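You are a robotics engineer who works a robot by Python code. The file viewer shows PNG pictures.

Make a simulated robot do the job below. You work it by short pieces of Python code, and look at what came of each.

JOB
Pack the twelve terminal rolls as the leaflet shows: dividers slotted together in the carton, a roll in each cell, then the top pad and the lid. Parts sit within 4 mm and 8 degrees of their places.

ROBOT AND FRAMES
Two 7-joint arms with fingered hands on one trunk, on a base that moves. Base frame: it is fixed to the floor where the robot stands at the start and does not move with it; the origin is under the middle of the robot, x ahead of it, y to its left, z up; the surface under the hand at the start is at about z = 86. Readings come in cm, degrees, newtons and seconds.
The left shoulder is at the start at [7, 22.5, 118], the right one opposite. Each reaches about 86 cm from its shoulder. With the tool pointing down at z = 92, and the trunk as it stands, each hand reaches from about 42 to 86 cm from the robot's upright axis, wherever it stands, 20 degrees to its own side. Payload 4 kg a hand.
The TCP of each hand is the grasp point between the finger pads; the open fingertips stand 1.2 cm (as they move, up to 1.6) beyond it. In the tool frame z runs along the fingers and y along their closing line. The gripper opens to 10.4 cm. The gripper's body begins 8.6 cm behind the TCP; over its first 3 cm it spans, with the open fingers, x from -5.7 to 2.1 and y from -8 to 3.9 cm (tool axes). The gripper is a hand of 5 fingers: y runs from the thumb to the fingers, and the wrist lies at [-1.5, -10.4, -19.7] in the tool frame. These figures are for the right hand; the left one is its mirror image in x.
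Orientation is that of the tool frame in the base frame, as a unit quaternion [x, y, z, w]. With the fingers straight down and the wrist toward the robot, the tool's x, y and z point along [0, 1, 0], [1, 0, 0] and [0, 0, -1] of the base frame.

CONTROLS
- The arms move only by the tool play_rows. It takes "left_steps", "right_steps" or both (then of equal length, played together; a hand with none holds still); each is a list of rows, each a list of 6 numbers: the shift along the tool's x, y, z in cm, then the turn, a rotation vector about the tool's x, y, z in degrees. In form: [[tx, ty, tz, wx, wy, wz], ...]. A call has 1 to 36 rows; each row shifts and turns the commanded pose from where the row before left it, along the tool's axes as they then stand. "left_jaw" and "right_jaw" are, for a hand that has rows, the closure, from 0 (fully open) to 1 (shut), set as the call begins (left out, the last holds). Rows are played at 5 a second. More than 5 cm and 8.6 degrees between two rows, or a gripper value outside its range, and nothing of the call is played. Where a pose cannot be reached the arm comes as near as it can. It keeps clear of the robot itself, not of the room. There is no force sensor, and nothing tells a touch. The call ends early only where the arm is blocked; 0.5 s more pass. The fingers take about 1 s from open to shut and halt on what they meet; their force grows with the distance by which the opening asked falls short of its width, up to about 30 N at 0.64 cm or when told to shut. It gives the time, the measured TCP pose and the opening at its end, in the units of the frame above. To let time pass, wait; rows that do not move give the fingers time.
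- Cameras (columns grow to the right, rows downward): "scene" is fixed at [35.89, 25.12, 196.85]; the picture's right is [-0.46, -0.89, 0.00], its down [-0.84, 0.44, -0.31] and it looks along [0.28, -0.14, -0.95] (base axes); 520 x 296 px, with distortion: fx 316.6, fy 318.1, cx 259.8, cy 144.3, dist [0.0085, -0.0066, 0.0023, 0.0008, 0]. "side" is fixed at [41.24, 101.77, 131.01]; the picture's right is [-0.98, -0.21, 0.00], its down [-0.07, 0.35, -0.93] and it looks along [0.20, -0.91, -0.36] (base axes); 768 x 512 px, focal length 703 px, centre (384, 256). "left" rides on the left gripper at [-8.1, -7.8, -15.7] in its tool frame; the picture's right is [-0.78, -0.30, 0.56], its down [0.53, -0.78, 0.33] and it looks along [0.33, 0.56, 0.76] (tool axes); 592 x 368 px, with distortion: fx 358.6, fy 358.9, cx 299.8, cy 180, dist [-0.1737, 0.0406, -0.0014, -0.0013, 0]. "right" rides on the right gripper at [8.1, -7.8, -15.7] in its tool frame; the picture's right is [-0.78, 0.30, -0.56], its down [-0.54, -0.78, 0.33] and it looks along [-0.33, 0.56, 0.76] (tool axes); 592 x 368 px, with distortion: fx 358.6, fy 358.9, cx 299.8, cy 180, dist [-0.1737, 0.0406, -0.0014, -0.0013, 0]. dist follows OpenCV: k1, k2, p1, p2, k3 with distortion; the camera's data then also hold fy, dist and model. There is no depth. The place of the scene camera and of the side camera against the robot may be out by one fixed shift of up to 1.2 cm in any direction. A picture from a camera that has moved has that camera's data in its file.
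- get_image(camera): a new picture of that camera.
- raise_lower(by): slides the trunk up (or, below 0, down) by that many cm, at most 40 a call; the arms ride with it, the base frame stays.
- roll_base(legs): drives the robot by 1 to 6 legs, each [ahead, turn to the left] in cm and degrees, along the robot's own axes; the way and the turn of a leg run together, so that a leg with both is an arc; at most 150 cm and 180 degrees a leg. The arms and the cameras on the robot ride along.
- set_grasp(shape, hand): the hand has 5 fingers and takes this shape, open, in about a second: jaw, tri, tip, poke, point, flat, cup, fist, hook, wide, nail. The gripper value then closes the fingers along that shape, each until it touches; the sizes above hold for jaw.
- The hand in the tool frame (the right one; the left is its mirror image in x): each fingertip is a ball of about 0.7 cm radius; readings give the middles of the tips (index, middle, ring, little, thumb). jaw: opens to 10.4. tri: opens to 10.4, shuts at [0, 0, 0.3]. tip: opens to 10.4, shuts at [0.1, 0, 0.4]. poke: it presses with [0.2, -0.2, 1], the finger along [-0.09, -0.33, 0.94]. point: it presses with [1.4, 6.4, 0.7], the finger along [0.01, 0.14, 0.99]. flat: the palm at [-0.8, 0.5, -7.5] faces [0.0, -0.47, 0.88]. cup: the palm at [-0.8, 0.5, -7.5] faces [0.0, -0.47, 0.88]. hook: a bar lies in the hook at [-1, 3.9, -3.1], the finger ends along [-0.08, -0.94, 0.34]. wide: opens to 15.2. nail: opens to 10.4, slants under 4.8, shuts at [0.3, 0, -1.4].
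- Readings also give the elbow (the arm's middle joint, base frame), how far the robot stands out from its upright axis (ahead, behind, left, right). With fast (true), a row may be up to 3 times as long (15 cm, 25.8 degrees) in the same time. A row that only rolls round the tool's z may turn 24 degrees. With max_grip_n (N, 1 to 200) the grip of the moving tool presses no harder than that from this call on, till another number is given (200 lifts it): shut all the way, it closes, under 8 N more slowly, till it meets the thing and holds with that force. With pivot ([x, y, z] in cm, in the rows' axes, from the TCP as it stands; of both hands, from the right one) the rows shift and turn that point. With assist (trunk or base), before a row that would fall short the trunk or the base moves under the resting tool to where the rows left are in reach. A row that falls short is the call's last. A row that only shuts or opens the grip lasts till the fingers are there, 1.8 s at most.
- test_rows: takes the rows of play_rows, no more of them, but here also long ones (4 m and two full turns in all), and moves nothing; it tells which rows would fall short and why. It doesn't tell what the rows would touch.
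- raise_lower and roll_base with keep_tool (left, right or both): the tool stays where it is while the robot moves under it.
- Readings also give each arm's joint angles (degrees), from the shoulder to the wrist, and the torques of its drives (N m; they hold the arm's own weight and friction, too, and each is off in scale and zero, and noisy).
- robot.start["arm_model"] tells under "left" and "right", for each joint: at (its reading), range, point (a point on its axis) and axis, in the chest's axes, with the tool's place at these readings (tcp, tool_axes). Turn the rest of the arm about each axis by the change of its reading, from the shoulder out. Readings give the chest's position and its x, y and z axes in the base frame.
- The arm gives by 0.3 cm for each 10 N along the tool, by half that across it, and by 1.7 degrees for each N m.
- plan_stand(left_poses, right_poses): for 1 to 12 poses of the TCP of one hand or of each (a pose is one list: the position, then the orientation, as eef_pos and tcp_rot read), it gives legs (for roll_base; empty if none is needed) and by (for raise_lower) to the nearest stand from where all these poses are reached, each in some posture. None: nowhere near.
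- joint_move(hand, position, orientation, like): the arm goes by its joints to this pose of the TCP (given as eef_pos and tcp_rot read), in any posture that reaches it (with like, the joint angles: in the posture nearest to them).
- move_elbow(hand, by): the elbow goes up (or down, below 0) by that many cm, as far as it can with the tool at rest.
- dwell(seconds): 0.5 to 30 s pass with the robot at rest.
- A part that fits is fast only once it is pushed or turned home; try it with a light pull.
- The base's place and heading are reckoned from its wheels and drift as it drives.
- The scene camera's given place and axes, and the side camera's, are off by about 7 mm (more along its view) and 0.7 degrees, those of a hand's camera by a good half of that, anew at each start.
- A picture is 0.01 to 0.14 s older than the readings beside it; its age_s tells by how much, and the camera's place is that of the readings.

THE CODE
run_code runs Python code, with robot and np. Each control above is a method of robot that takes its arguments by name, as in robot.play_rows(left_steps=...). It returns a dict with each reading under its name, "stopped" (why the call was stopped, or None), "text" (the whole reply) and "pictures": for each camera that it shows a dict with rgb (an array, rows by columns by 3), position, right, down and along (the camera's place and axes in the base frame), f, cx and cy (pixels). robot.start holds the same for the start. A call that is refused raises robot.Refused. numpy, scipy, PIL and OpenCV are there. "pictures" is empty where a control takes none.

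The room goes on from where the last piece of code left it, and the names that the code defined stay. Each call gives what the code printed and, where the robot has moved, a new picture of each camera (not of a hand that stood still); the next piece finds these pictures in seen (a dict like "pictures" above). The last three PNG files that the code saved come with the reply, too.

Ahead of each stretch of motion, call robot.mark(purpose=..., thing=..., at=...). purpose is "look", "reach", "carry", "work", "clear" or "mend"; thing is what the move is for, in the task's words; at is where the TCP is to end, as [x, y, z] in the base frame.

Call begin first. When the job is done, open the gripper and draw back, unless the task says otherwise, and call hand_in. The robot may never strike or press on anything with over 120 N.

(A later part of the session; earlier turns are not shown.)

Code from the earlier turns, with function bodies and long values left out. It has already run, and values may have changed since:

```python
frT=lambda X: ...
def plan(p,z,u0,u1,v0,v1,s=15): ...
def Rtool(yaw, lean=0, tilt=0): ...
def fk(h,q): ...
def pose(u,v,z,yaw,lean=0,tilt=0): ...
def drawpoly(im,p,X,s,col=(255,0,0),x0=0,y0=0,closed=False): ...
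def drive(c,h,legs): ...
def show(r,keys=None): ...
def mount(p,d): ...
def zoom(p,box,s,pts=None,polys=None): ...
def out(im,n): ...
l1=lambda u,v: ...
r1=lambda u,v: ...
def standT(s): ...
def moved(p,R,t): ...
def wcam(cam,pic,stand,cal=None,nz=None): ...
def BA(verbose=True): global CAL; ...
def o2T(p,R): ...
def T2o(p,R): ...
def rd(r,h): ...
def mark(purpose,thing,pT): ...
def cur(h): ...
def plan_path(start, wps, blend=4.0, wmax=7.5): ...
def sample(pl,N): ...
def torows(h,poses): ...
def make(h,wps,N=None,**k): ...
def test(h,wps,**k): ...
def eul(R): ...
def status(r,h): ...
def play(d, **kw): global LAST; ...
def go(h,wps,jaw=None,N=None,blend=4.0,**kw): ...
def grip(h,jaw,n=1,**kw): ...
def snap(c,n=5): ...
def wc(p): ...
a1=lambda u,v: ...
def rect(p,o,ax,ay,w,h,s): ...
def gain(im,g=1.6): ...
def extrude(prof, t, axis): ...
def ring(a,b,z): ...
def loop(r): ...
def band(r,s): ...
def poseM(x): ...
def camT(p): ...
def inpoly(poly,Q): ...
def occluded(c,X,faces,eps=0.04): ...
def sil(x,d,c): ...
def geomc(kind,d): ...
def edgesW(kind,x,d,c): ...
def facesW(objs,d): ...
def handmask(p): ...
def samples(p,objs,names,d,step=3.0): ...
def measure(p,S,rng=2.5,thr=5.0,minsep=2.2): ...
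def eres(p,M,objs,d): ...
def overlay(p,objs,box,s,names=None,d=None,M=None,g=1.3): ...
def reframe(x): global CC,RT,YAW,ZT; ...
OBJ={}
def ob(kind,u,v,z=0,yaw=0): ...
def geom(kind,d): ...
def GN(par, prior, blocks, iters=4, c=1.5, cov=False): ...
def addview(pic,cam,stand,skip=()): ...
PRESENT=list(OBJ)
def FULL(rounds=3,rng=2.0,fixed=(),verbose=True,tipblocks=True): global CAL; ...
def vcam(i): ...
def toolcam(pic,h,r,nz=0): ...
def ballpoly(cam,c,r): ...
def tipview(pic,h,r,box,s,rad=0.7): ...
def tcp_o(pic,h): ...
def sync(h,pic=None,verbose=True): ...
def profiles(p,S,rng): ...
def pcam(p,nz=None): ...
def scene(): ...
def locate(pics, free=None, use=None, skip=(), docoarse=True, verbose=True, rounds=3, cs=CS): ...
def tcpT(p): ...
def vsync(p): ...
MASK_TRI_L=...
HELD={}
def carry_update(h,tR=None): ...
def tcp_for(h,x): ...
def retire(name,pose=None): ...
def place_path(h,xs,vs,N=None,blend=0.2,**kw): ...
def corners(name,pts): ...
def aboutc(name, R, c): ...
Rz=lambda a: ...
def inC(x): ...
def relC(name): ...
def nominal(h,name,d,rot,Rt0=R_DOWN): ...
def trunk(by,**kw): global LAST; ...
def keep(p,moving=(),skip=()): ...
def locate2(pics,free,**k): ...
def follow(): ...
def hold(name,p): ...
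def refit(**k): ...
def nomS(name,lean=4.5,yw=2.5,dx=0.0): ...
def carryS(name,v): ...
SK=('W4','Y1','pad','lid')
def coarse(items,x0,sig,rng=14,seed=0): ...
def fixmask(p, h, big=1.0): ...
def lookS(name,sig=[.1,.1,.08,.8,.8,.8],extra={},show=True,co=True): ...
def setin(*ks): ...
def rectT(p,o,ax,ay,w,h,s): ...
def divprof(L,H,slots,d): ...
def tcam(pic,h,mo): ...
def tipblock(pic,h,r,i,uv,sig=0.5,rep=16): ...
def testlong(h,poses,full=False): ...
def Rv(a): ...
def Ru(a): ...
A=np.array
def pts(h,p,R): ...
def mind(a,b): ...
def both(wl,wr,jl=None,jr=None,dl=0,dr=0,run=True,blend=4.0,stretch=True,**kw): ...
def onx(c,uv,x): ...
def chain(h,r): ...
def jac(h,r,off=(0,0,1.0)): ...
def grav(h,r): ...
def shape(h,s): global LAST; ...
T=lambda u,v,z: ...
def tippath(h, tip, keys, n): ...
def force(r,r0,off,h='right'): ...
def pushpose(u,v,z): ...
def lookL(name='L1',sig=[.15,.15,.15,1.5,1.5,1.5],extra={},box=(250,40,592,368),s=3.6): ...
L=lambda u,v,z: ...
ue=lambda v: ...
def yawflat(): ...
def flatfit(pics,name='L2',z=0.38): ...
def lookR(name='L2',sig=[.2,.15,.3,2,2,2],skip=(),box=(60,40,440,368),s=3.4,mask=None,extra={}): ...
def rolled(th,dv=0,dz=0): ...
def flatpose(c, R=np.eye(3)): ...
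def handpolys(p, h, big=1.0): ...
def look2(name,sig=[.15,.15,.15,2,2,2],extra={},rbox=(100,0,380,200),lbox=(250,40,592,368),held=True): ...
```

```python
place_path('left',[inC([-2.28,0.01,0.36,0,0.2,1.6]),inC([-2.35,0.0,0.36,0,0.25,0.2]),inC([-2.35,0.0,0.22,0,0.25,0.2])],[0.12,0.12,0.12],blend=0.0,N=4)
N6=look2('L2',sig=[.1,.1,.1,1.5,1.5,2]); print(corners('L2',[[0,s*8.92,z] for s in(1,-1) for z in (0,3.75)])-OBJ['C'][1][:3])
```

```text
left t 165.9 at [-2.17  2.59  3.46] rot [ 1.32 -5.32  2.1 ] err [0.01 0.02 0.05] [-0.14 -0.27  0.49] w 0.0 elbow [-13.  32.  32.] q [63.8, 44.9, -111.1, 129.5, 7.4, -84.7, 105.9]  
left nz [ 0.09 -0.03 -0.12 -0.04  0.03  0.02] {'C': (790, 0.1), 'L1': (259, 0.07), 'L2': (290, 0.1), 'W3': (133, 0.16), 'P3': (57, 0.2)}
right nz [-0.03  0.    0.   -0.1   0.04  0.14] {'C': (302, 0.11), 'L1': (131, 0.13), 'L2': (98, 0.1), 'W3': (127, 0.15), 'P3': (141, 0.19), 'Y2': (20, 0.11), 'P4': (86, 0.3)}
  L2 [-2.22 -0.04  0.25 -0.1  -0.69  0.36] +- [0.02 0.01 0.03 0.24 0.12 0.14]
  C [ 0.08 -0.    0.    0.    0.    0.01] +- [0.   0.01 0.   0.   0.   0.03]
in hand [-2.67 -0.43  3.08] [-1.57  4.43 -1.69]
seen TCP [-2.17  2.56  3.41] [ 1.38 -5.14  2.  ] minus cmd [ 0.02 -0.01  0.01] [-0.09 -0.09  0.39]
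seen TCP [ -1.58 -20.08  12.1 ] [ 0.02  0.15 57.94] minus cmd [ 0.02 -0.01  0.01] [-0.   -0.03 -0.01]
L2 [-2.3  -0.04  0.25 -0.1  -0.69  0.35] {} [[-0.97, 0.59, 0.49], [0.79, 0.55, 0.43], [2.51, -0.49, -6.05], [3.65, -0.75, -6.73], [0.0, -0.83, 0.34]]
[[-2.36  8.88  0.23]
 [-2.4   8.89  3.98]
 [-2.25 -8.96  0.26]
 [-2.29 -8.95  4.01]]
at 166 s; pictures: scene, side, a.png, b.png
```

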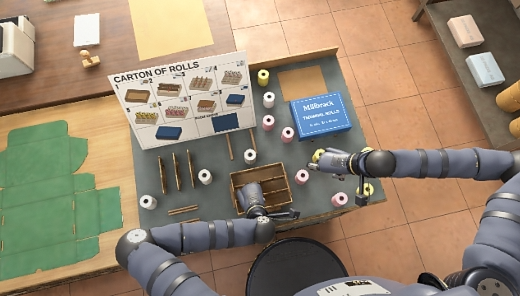

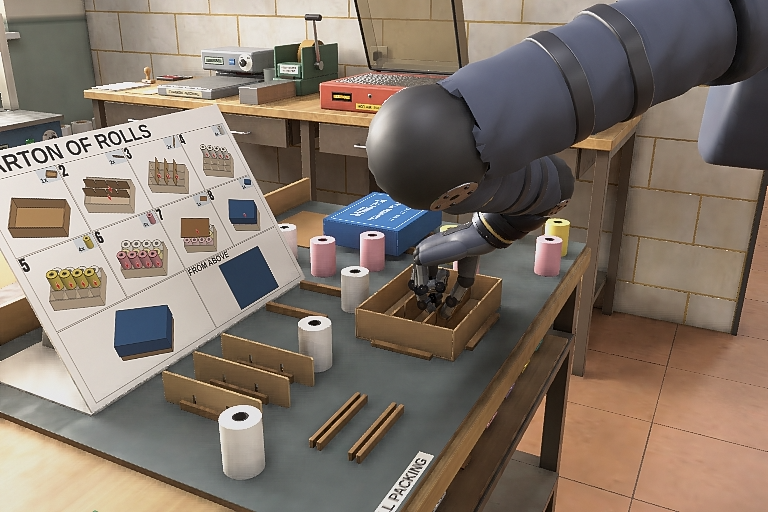

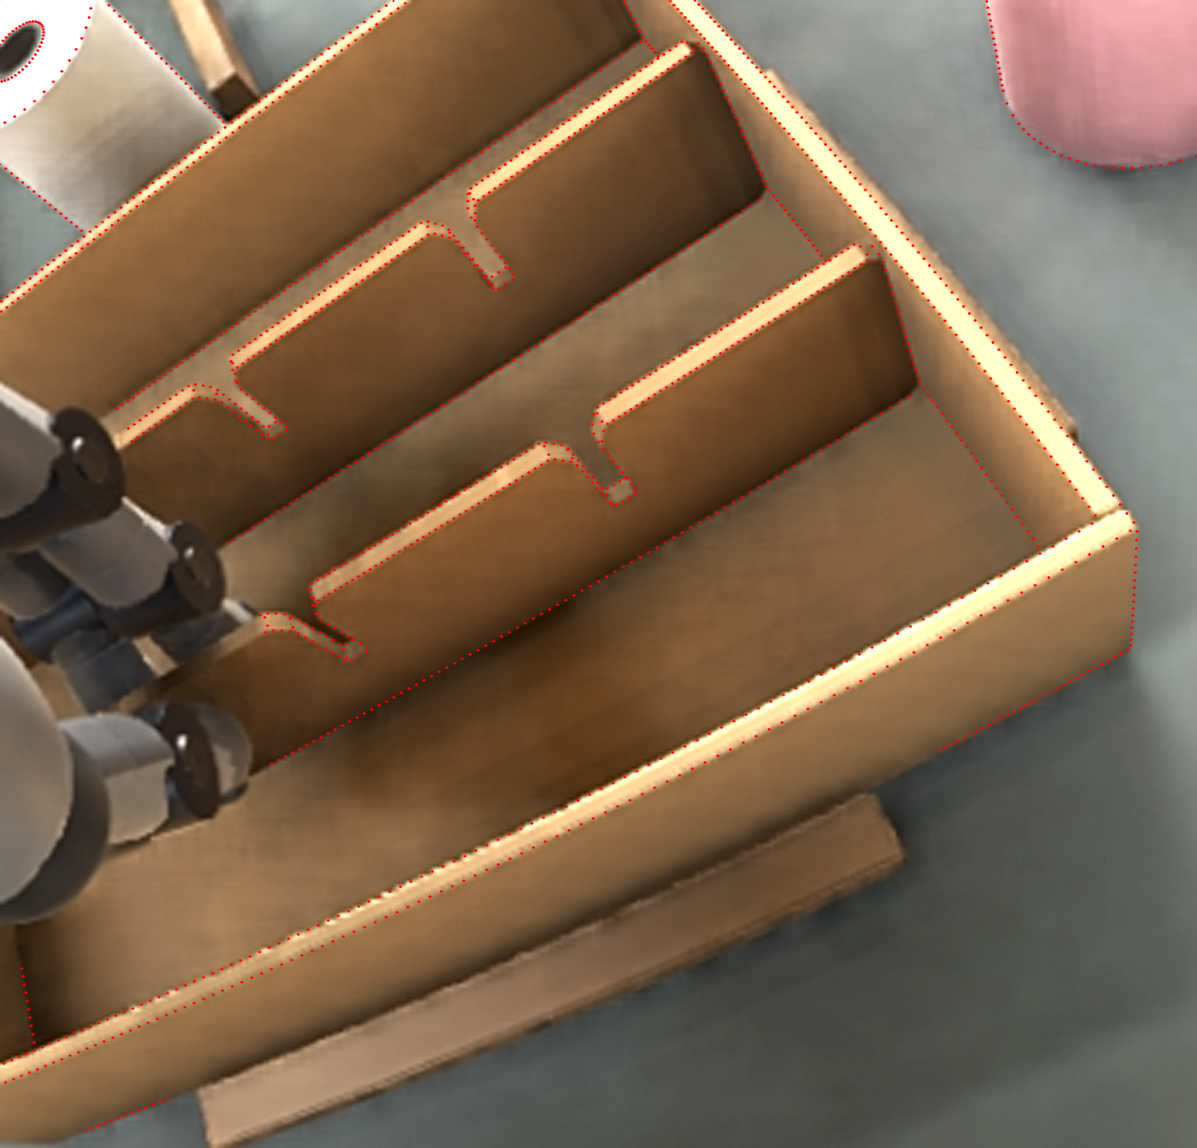

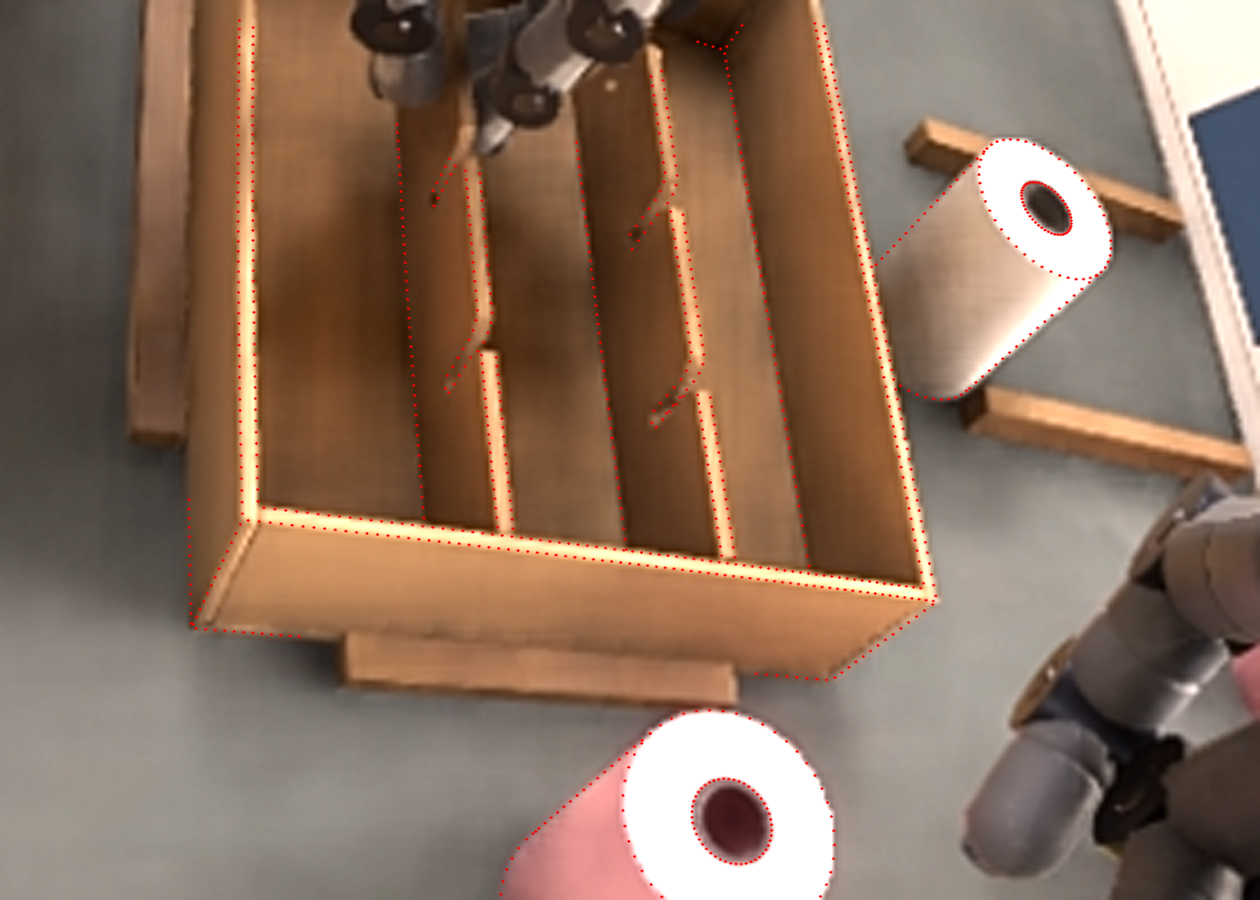

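```python
mark('clear','long divider',cur('left')[0]+[0,0,6])
grip('left',0.8); HELD.pop('left'); OBJ['L2']=('L',inC([-2.32,-0.03,0.24,0,0.2,0.3]))
N7=look2('L2',sig=[.15,.1,0,0,1,1],extra={'L1':[.05,.05,0,0,.3,.3]},held=False); setin('L1','L2')
```

```text
left t 167.6 at [-2.15  2.45  3.21] rot [ 1.45 -4.97  2.03] err [ 0.02 -0.11 -0.2 ] [0.06 0.17 0.03] w 1.99 elbow [-12.  32.  32.] q [63.8, 44.9, -111.1, 129.4, 7.3, -84.7, 105.9]  
left nz [ 0.05 -0.08 -0.07  0.05  0.05  0.07] {'C': (781, 0.11), 'L1': (256, 0.07), 'L2': (277, 0.09), 'W3': (132, 0.16), 'P3': (49, 0.14)}
right nz [-0.04 -0.01  0.   -0.12  0.04  0.11] {'C': (297, 0.11), 'L1': (119, 0.11), 'L2': (125, 0.12), 'W3': (129, 0.17), 'P3': (140, 0.2), 'Y2': (20, 0.15), 'P4': (86, 0.31)}
  L2 [-2.25 -0.01  0.24 -0.    0.26  0.29] +- [0.01 0.01 0.   0.   0.11 0.06]
  C [ 0.07  0.01  0.    0.    0.   -0.  ] +- [0.01 0.01 0.   0.   0.   0.04]
  L1 [ 2.26 -0.03  0.24 -0.    0.39  0.26] +- [0.01 0.01 0.   0.   0.13 0.07]
seen TCP [-2.17  2.57  3.31] [ 1.41 -5.13  2.01] minus cmd [-0.    0.01 -0.1 ] [0.03 0.01 0.01]
seen TCP [ -1.58 -20.06  12.1 ] [ 0.01  0.17 57.96] minus cmd [-0.    0.01 -0.  ] [-0.03  0.    0.01]
L2 [-2.32 -0.01  0.24 -0.    0.26  0.29] {'L1': array([ 2.19, -0.04,  0.24, -0.  ,  0.39,  0.26])} [[-0.87, 1.77, 0.41], [0.82, 1.66, 0.44], [2.58, -0.68, -5.63], [3.61, -0.81, -6.21], [0.02, -1.92, 0.21]]
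at 168 s; pictures: scene, left, side, a.png, b.png
```

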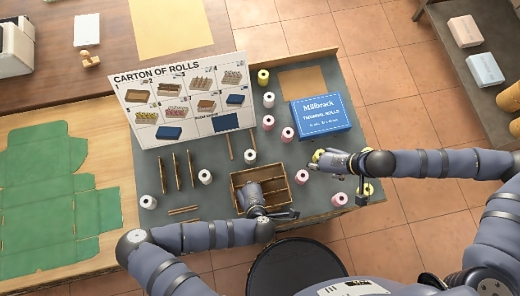

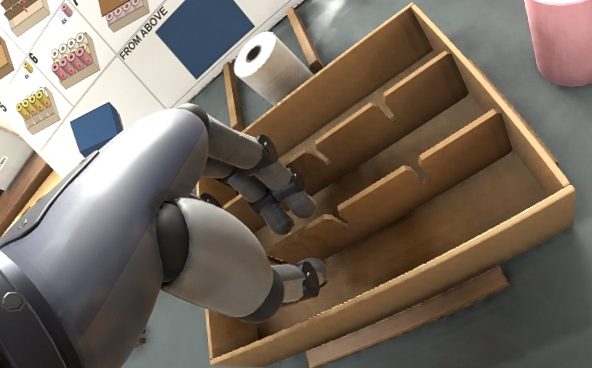

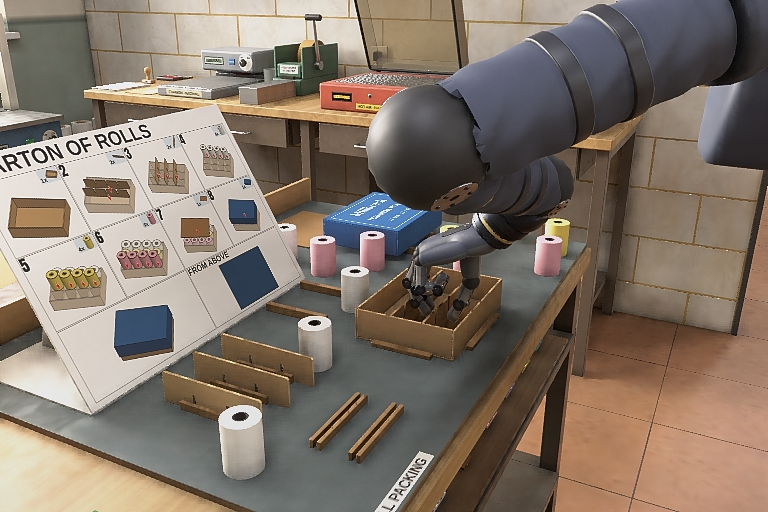

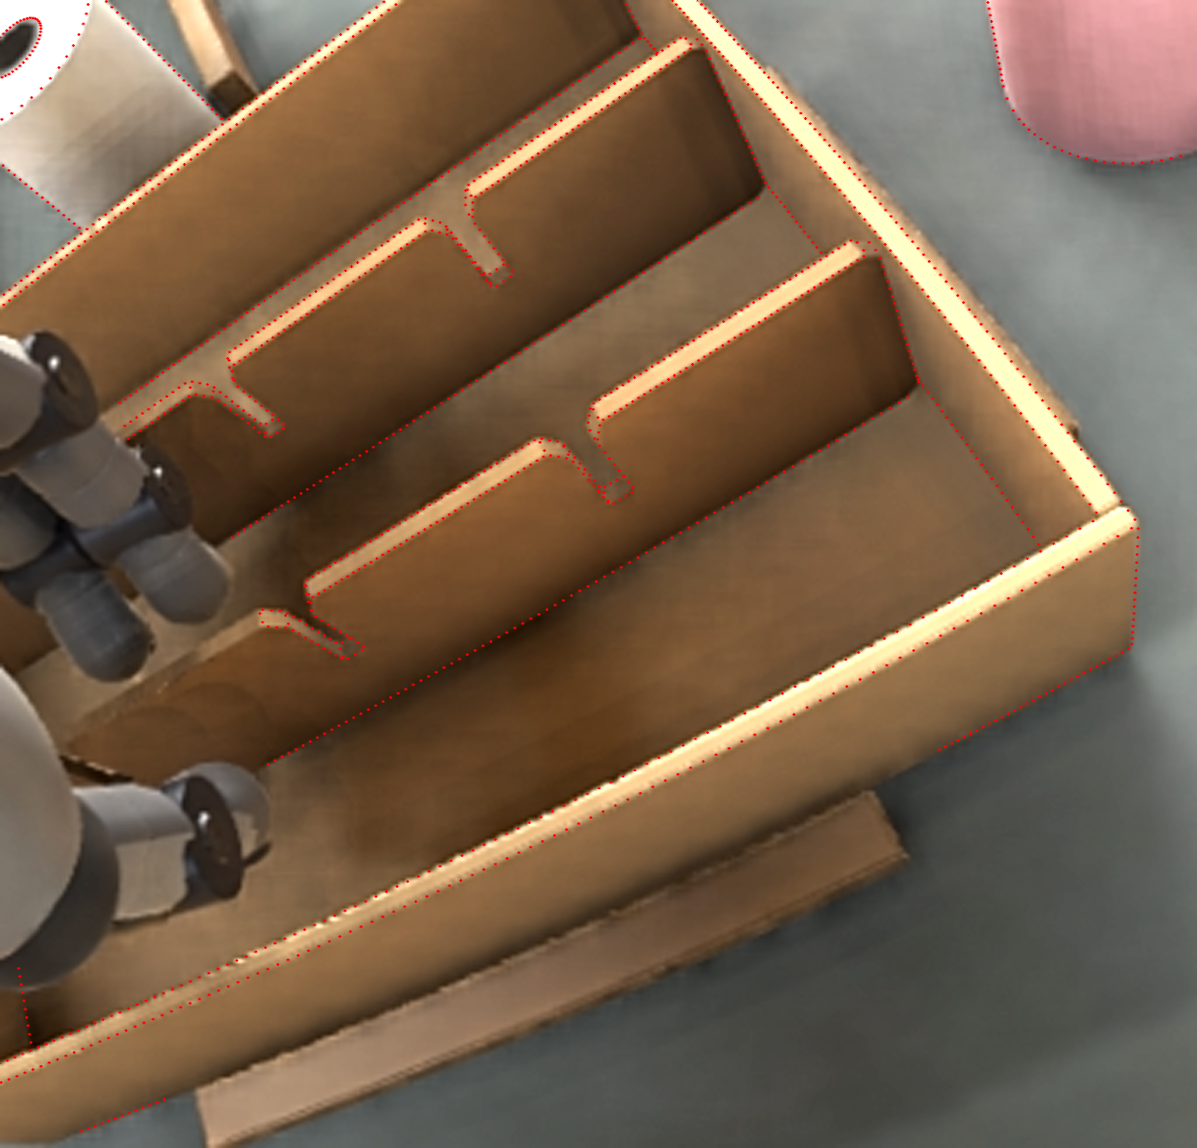

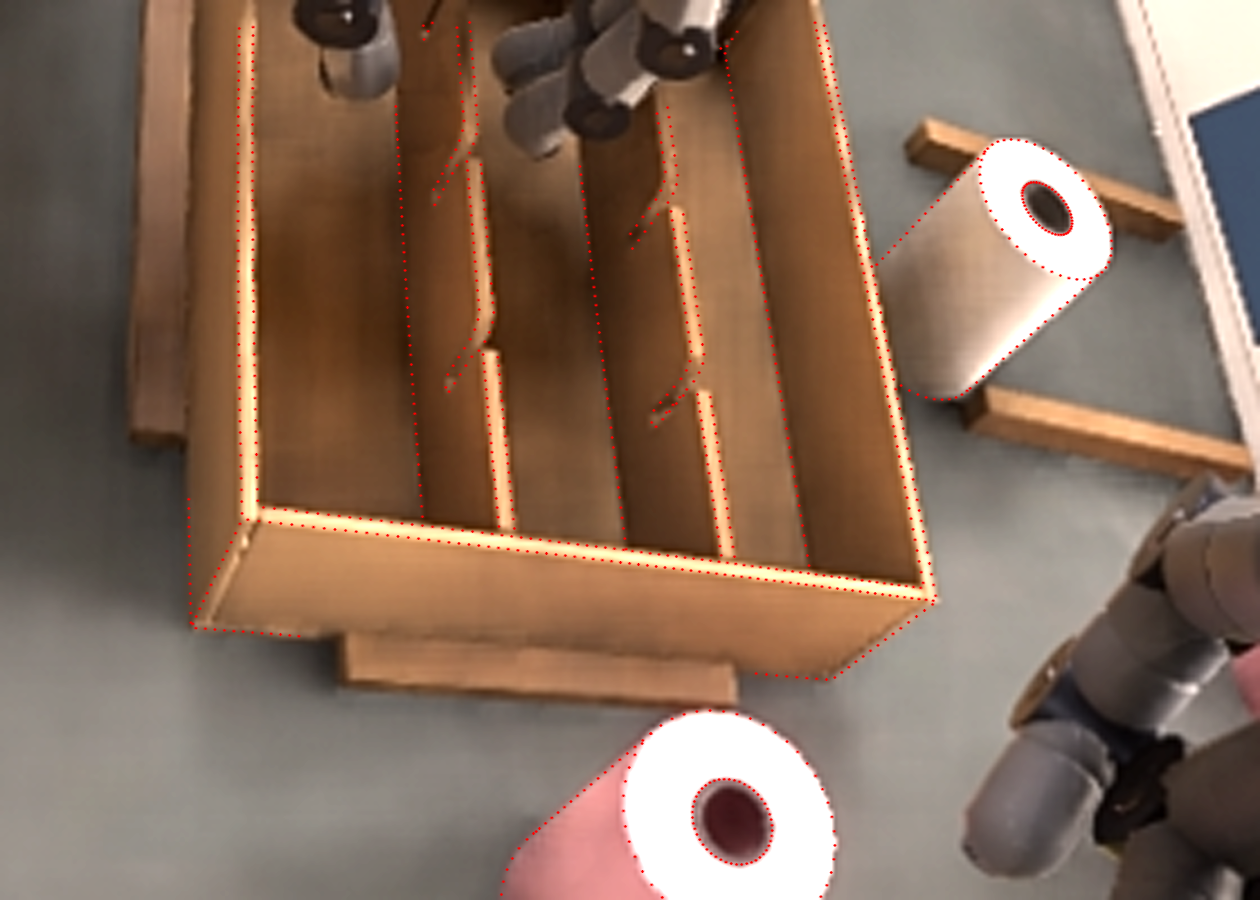

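```python
keep(N7[1],skip=SK+('S3',)); keep(N7[0],skip=SK+('S3',))
for n in('C','L1','L2'): retire(n)
OBJ['S3']=('S',A([12.03,22.15,0,0,0,0.]))
nomS('S3',lean=4.5,yw=-1.0); pg,Rg=tcp_for('left',OBJ['S3'][1]); print(pg,eul(Rg))
p0,R0=cur('left')
mark('reach','short divider',pg)
go('left',[(p0+[0,0,2.6],None,1.0,0.5),(p0+[0.3,0.8,6.0],None,2.5,1.5),(pg+[-1,-2,6.2],Rg,4.5,2.5),(pg+[0,0,2.3],None,1.5)])
S3a=snap('left',6); S3a['mask']=MASK_TRI_L; S3s=snap('side',6); fixmask(S3s,'left')
locate2([S3a,S3s],free={'S3':[.15,.15,0,1.5,0,1]},skip=SK); vsync(S3a)
out(overlay(pcam(S3a),scene(),(150,0,592,368),2.8),'a.png')
```

```text
[12.04 21.98  3.22] [ -0.04  -4.5  -89.  ]
left t 172.5 at [12.03 22.1   5.6 ] rot [ -0.02  -4.62 -89.  ] err [-0.01  0.12  0.08] [-0.12 -0.02 -0.  ] w 1.99 elbow [-14.  36.  38.] q [76.2, 54.5, -104.5, 61.6, 142.0, -64.2, -101.6]  
left nz [ 0.16  0.01 -0.13 -0.03 -0.02  0.09] {'C': (127, 0.27), 'L1': (17, 0.14), 'S2': (192, 0.1), 'S3': (104, 0.1), 'W2': (158, 0.15), 'W3': (158, 0.13), 'P1': (145, 0.18), 'P2': (82, 0.2)}
side nz [0. 0. 0. 0. 0. 0.] {'S3': (17, 0.26)}
  S3 [12.07 22.12  0.    0.14  0.   -0.4 ] +- [0.02 0.02 0.   0.28 0.   0.17]
seen TCP [12.05 22.09  5.53] [ -0.11  -4.58 -89.05] minus cmd [0.02 0.11 0.01] [-0.08  0.07 -0.06]
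at 173 s; pictures: scene, left, side, a.png
```

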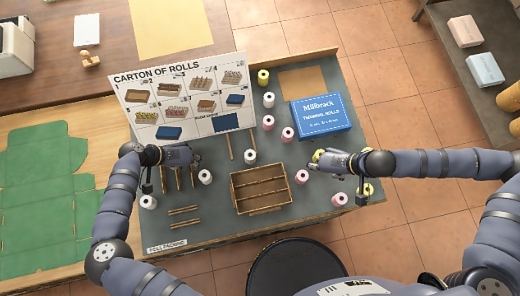

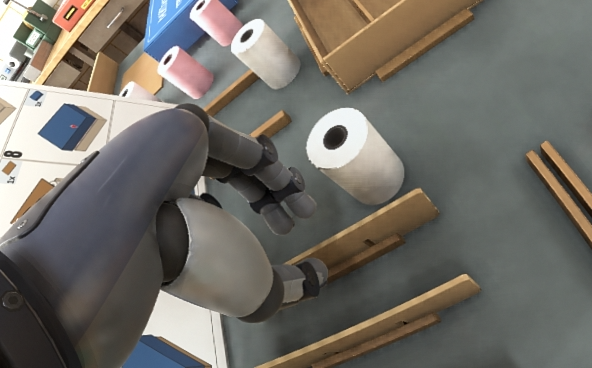

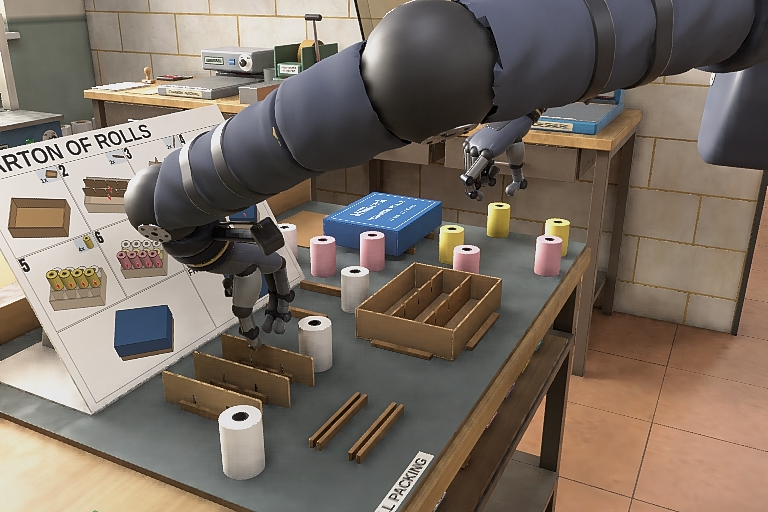

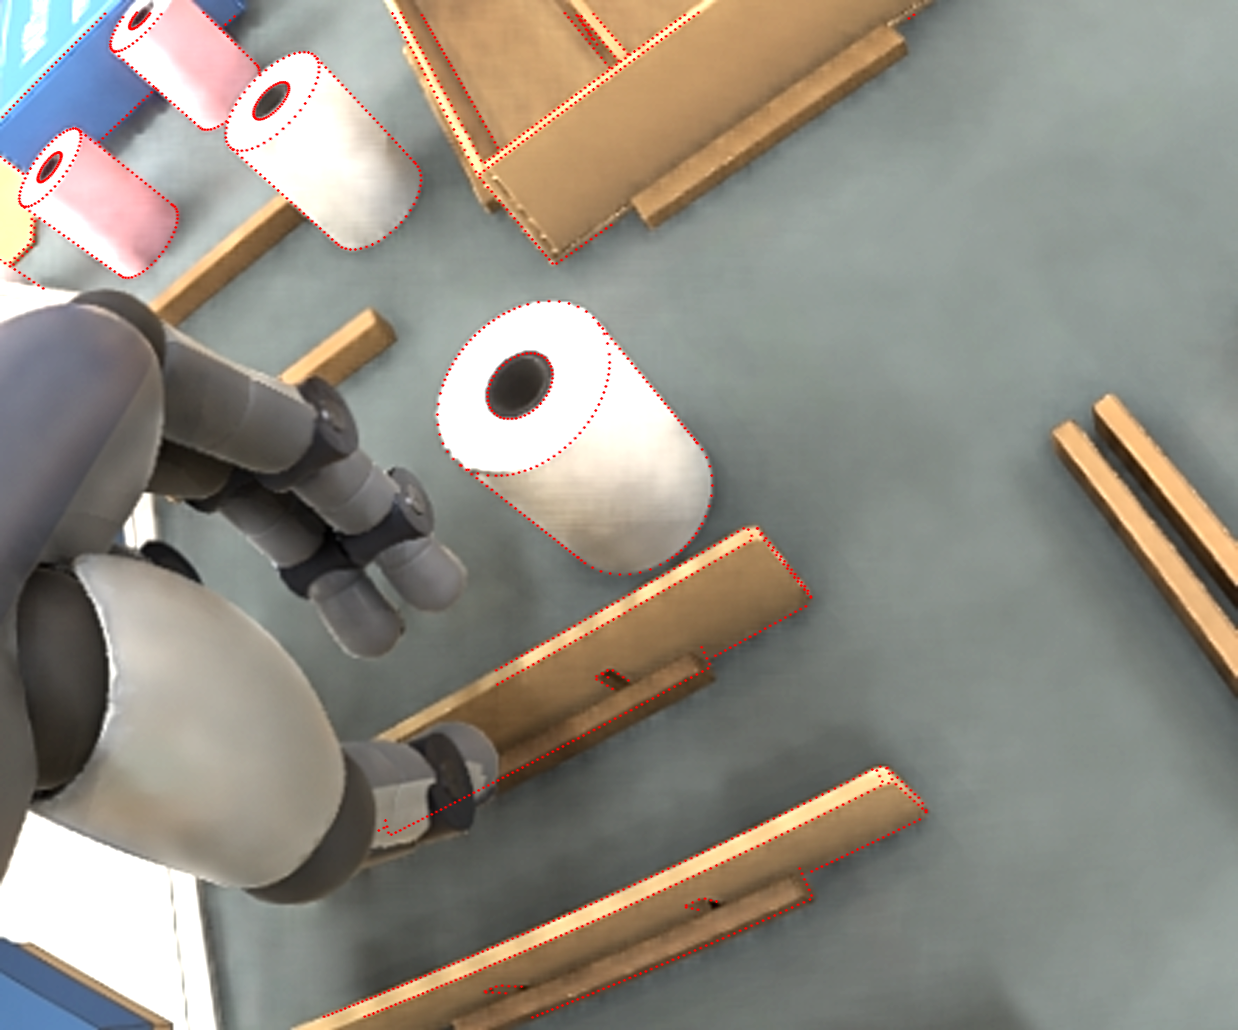

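```python
print(cur('left'), cur('right'))
print(HELD)
print(PRESENT)
```

```text
(array([12.05, 22.09,  5.53]), array([[ 1.  ,  0.02, -0.  ],
       [ 0.02, -1.  , -0.08],
       [-0.  ,  0.08, -1.  ]])) (array([ -1.58, -20.06,  12.1 ]), array([[-0.85,  0.53, -0.  ],
       [ 0.53,  0.85, -0.  ],
       [ 0.  , -0.  , -1.  ]]))
{'left': ('S3', array([ 0.  , -0.42,  3.2 ]), array([[ 1.  ,  0.02, -0.  ],
       [ 0.02, -1.  ,  0.08],
       [ 0.  , -0.08, -1.  ]]))}
['C', 'L1', 'L2', 'S1', 'S2', 'S3', 'W1', 'W2', 'W3', 'W4', 'Y1', 'P1', 'P2', 'P3', 'Y2', 'P4', 'Y3', 'Y4', 'lid', 'pad', 'bS1', 'bS2', 'bS3']
at 173 s; pictures: none, as the robot has not moved
```

```python
pg,Rg=tcp_for('left',OBJ['S3'][1]); print(pg,eul(Rg))
mark('reach','short divider',pg)
go('left',[(pg,Rg,1.0)])
r=grip('left',1.0,max_grip_n=6)
p=lookL('S3',sig=[.1,.1,.05,.8,.8,.8])
```

```text
[12.07 21.95  3.22] [ -0.04  -4.36 -89.4 ]
left t 173.5 at [12.12 21.73  3.2 ] rot [ -0.19  -4.06 -89.45] err [ 0.05 -0.22 -0.02] [ 0.29  0.15 -0.06] w 1.99 elbow [-14.  35.  37.] q [73.1, 52.4, -103.7, 58.8, 141.9, -63.5, -103.7]  
left t 174.6 at [12.13 21.76  3.23] rot [ -0.08  -4.05 -89.45] err [ 0.05 -0.19  0.01] [ 0.3   0.04 -0.06] w 0.0 elbow [-14.  35.  37.] q [73.2, 52.5, -103.7, 58.9, 141.8, -63.5, -103.7]  
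left nz [ 0.07 -0.04 -0.14  0.11 -0.02  0.01] {'C': (70, 0.19), 'S2': (213, 0.1), 'S3': (95, 0.11), 'W2': (162, 0.18), 'W3': (153, 0.17), 'P1': (145, 0.21), 'P2': (27, 0.12)}
  S3 [12.08 22.14  0.05  4.59  0.56 -0.22] +- [0.03 0.03 0.04 0.28 0.46 0.34]
  C [ 0.06 -0.03  0.    0.    0.   -0.19] +- [0.01 0.03 0.   0.   0.   0.1 ]
in hand [ 0.04 -0.49  3.14] [-0.55  8.63 -0.61]
seen TCP [12.04 21.88  3.21] [ -0.02  -4.04 -89.6 ] minus cmd [-0.04 -0.07 -0.01] [ 0.32 -0.02 -0.2 ]
S3 [11.94 22.21  0.05  4.59  0.56 -0.03] {} [[-0.87, 0.71, 0.4], [0.89, 0.72, 0.35], [2.48, -0.74, -5.7], [3.59, -0.78, -6.32], [0.0, -0.75, 0.28]]
at 175 s; pictures: scene, left, side, a.png
```

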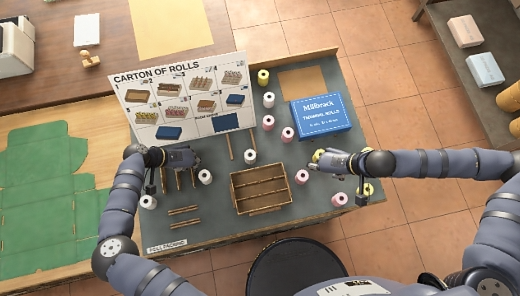

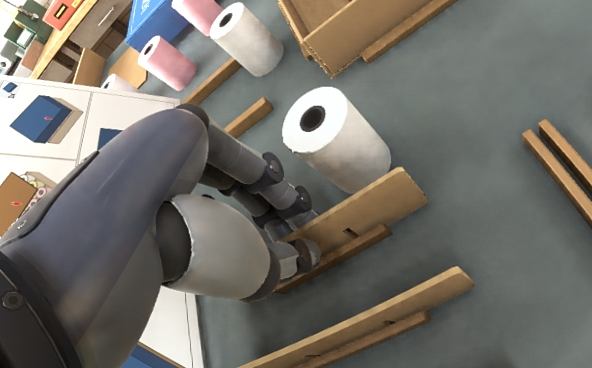

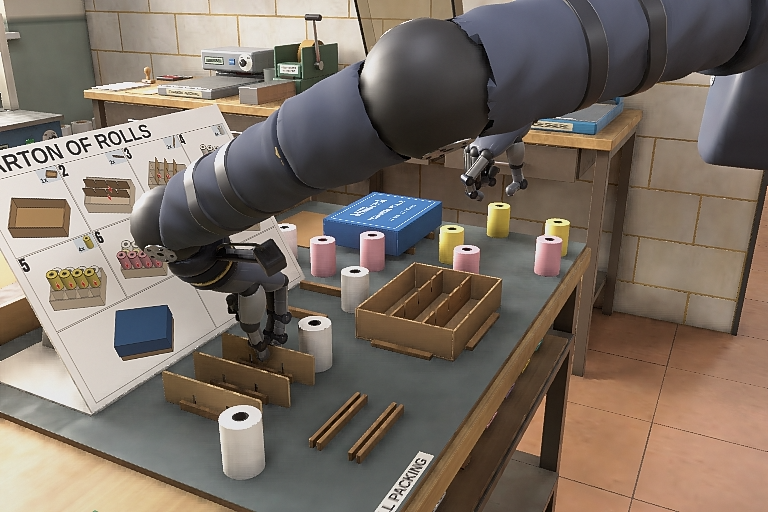

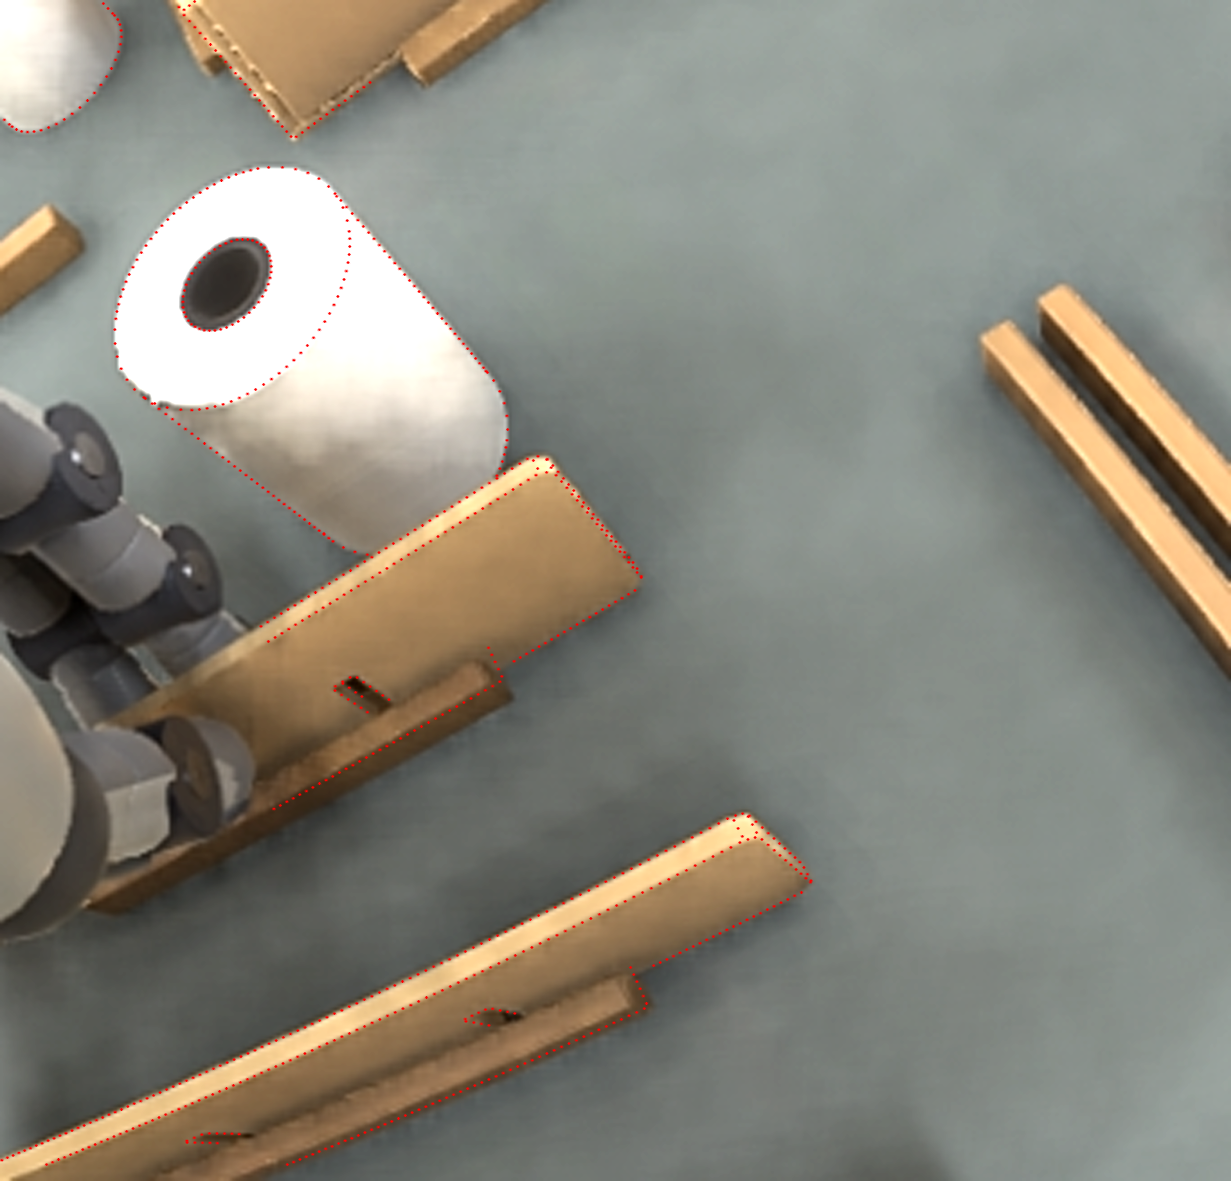

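```python
name='S3'; v=0.5
p0,R0=cur('left'); pt,Rt=tcp_for('left',inC([-0.03,v,5.1,0,0,0])); print(pt,eul(Rt))
mark('carry','short divider',pt-[0,0.5,4.85])
wps=[(p0+[0,0,1.6],None,1.0,0.8),(p0+[0,0,8.0],None,3,1.5),(pt+[0,0,3.0],Rt,4,2.0),(pt,None,1.0)]
test('left',wps)
go('left',wps)
carry_update('left'); PRESENT.remove('b'+name)
p,r=look2('S3',sig=[.2,.2,.15,3,2,3])
```

```text
[-0.04  0.46  8.27] [  0.5   -8.63 -89.62]
15 rows: every row is in reach
left t 178.1 at [0.18 0.4  8.43] rot [  0.79  -9.04 -89.68] err [ 0.21 -0.06  0.15] [-0.4  -0.29 -0.01] w 0.0 elbow [-14.  37.  41.] q [85.5, 55.1, -115.9, 109.5, 122.2, -28.7, -63.6]  
left nz [ 0.01 -0.07 -0.08  0.06 -0.08  0.15] {'C': (442, 0.11), 'L1': (129, 0.11), 'L2': (249, 0.09), 'S3': (130, 0.11), 'W3': (114, 0.2), 'P1': (15, 0.36), 'P3': (133, 0.18), 'Y2': (130, 0.14), 'P4': (51, 0.1), 'Y3': (11, 0.28), 'Y4': (140, 0.18)}
right nz [-0.02 -0.02  0.   -0.12  0.01  0.14] {'C': (282, 0.14), 'L1': (119, 0.09), 'L2': (121, 0.09), 'S3': (70, 0.06), 'W3': (127, 0.16), 'P3': (140, 0.18), 'Y2': (20, 0.08), 'P4': (86, 0.28)}
  S3 [ 0.08  0.22  5.24 -3.29 -0.74  0.48] +- [0.01 0.01 0.01 0.17 0.16 0.12]
  C [0.08 0.02 0.   0.   0.   0.  ] +- [0.   0.01 0.   0.   0.   0.03]
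in hand [ 0.08 -0.3   3.2 ] [-0.07  5.66  0.03]
seen TCP [-0.05  0.42  8.45] [  0.81  -8.95 -89.65] minus cmd [-0.01 -0.03  0.17] [-0.31 -0.3   0.02]
seen TCP [ -1.56 -20.05  12.11] [ 0.03  0.18 57.95] minus cmd [0.02 0.01 0.01] [ 0.    0.02 -0.01]
S3 [-0.01  0.2   5.24 -3.29 -0.74  0.48] {} [[-0.87, 0.71, 0.4], [0.89, 0.72, 0.35], [2.59, -0.37, -6.58], [3.71, -0.59, -7.0], [0.0, -0.75, 0.28]]
at 178 s; pictures: scene, left, side, a.png, b.png
```

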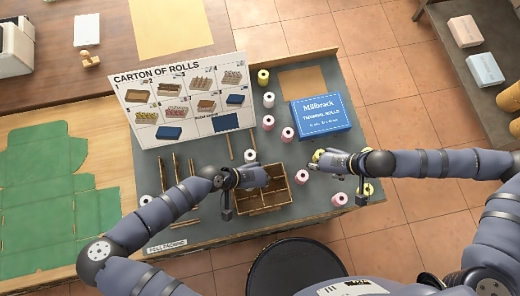

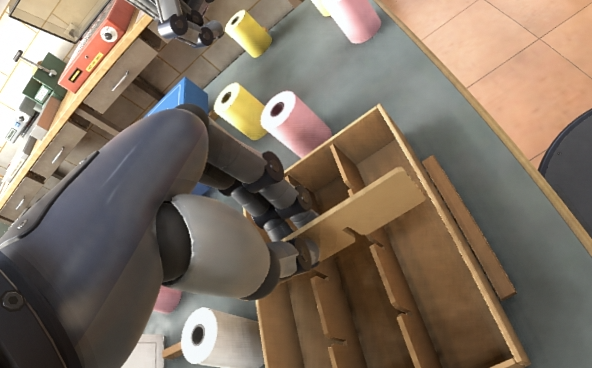

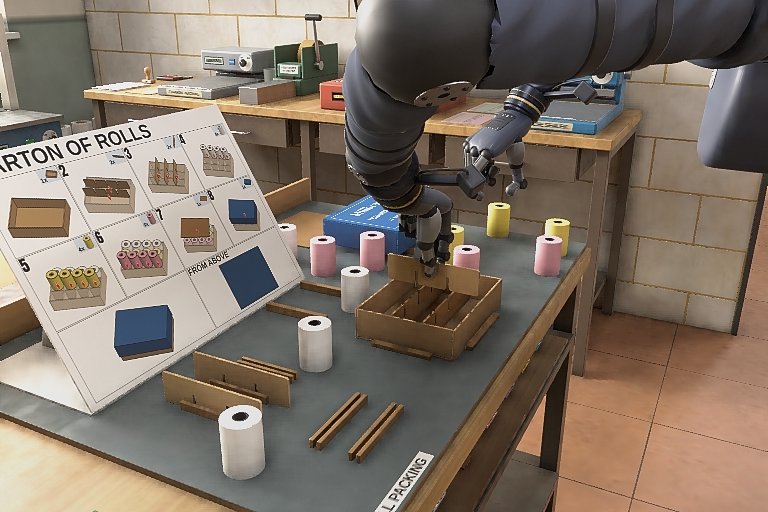

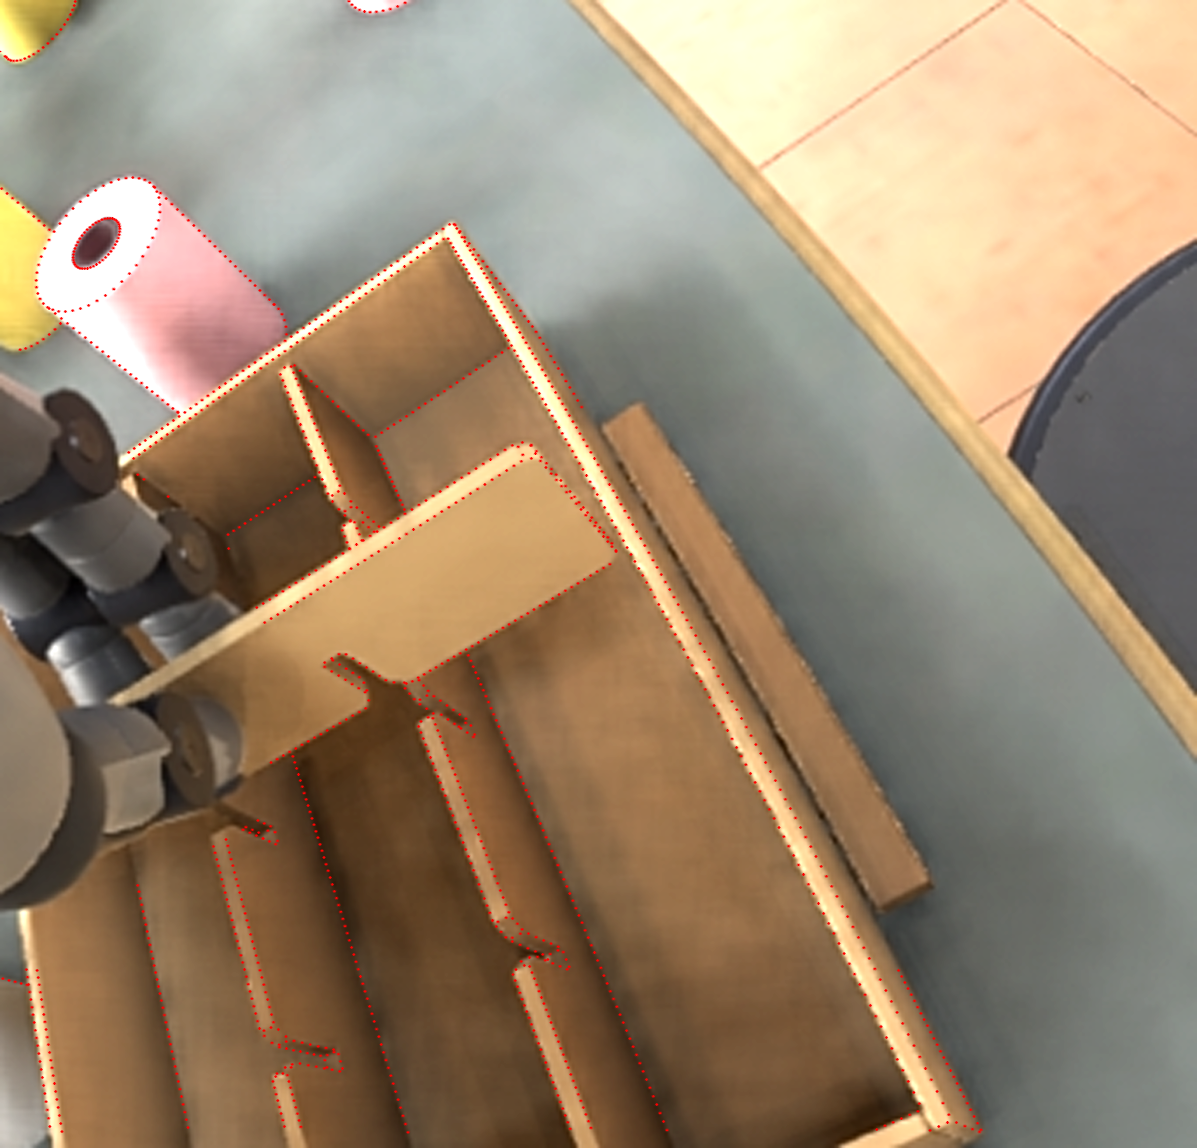

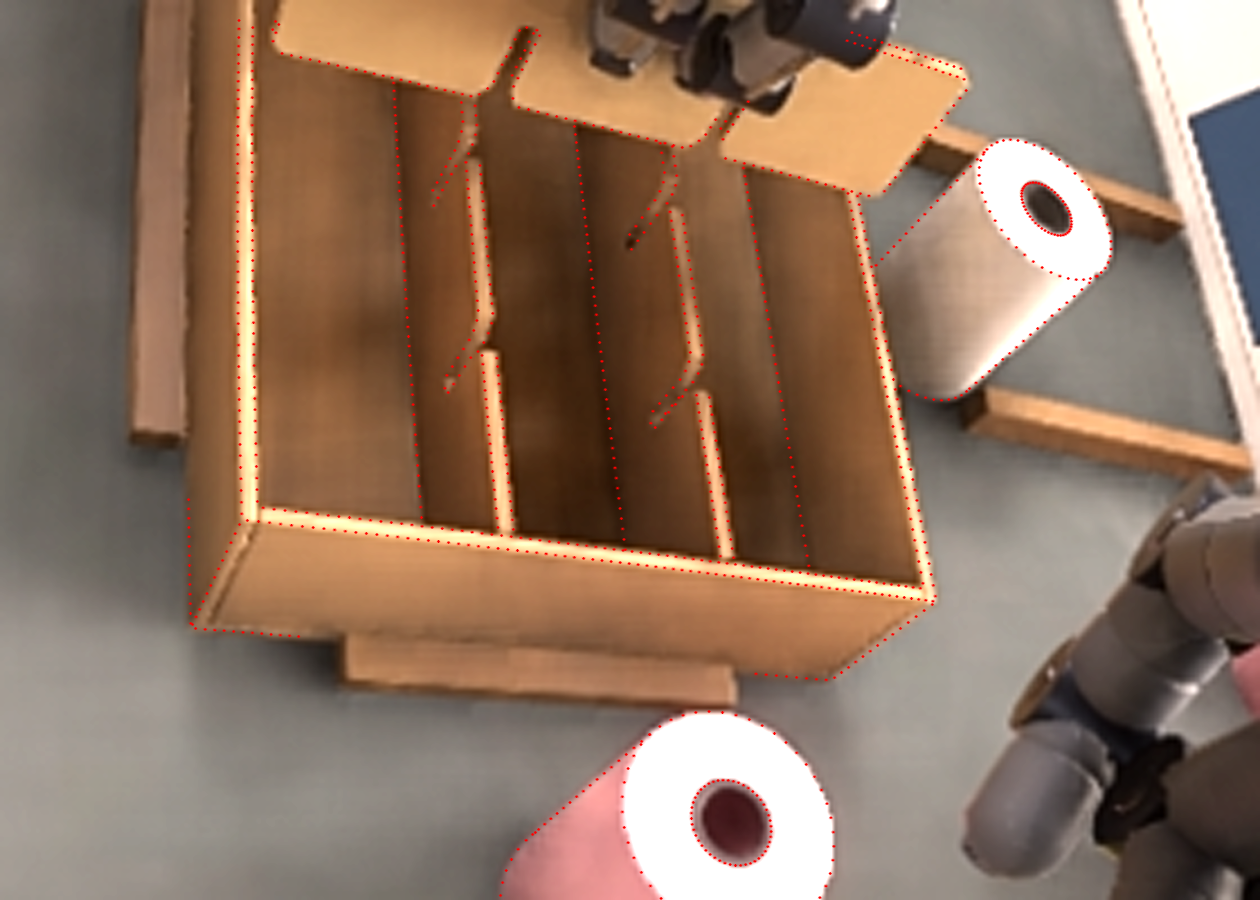

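```python
place_path('left',[inC([-0.04,0.55,4.5,0,0,0])],[0.3],N=3)
p,r=look2('S3',sig=[.1,.1,.1,1,1,1],extra={'L1':[.03,.03,0,0,.3,.15],'L2':[.03,.03,0,0,.3,.15]})
```

```text
left t 179.0 at [0.21 0.59 7.75] rot [ -0.09  -5.67 -89.69] err [0.25 0.   0.03] [-0.02  0.16  0.33] w 0.0 elbow [-13.  36.  42.] q [87.6, 52.9, -118.5, 108.9, 118.9, -29.2, -58.9]  
left nz [ 0.1  -0.11 -0.06 -0.06 -0.02  0.06] {'C': (459, 0.11), 'L1': (121, 0.1), 'L2': (267, 0.08), 'S3': (130, 0.13), 'W3': (110, 0.21), 'P1': (4, 0.69), 'P3': (140, 0.16), 'Y2': (136, 0.14), 'P4': (33, 0.21), 'Y4': (92, 0.21)}
right nz [-0.02 -0.01 -0.   -0.12  0.    0.14] {'C': (284, 0.13), 'L1': (112, 0.14), 'L2': (117, 0.08), 'S3': (66, 0.06), 'W3': (127, 0.17), 'P3': (141, 0.16), 'Y2': (20, 0.09), 'P4': (86, 0.29)}
  S3 [ 0.07  0.63  4.5  -0.03  0.04  0.24] +- [0.01 0.01 0.01 0.17 0.17 0.12]
  C [0.08 0.02 0.   0.   0.   0.02] +- [0.01 0.01 0.   0.   0.   0.03]
  L1 [ 2.27 -0.04  0.24 -0.    0.23  0.28] +- [0.01 0.01 0.   0.   0.16 0.06]
  L2 [-2.25 -0.01  0.24 -0.    0.31  0.34] +- [0.01 0.01 0.   0.   0.11 0.04]
in hand [ 0.07 -0.3   3.18] [-0.13  5.59 -0.  ]
seen TCP [-0.01  0.64  7.69] [  0.1   -5.62 -89.76] minus cmd [ 0.04  0.05 -0.02] [ 0.03 -0.02  0.28]
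seen TCP [ -1.56 -20.06  12.1 ] [ 0.06  0.2  57.95] minus cmd [ 0.   -0.01 -0.02] [ 0.    0.04 -0.  ]
S3 [-0.01  0.6   4.5  -0.03  0.04  0.22] {'L1': array([ 2.19, -0.07,  0.24, -0.  ,  0.23,  0.27]), 'L2': array([-2.33, -0.04,  0.24,  0.  ,  0.31,  0.32])} [[-0.87, 0.71, 0.4], [0.89, 0.72, 0.35], [2.59, -0.37, -6.58], [3.71, -0.59, -7.0], [0.0, -0.75, 0.28]]
at 179 s; pictures: scene, left, side, a.png, b.png
```

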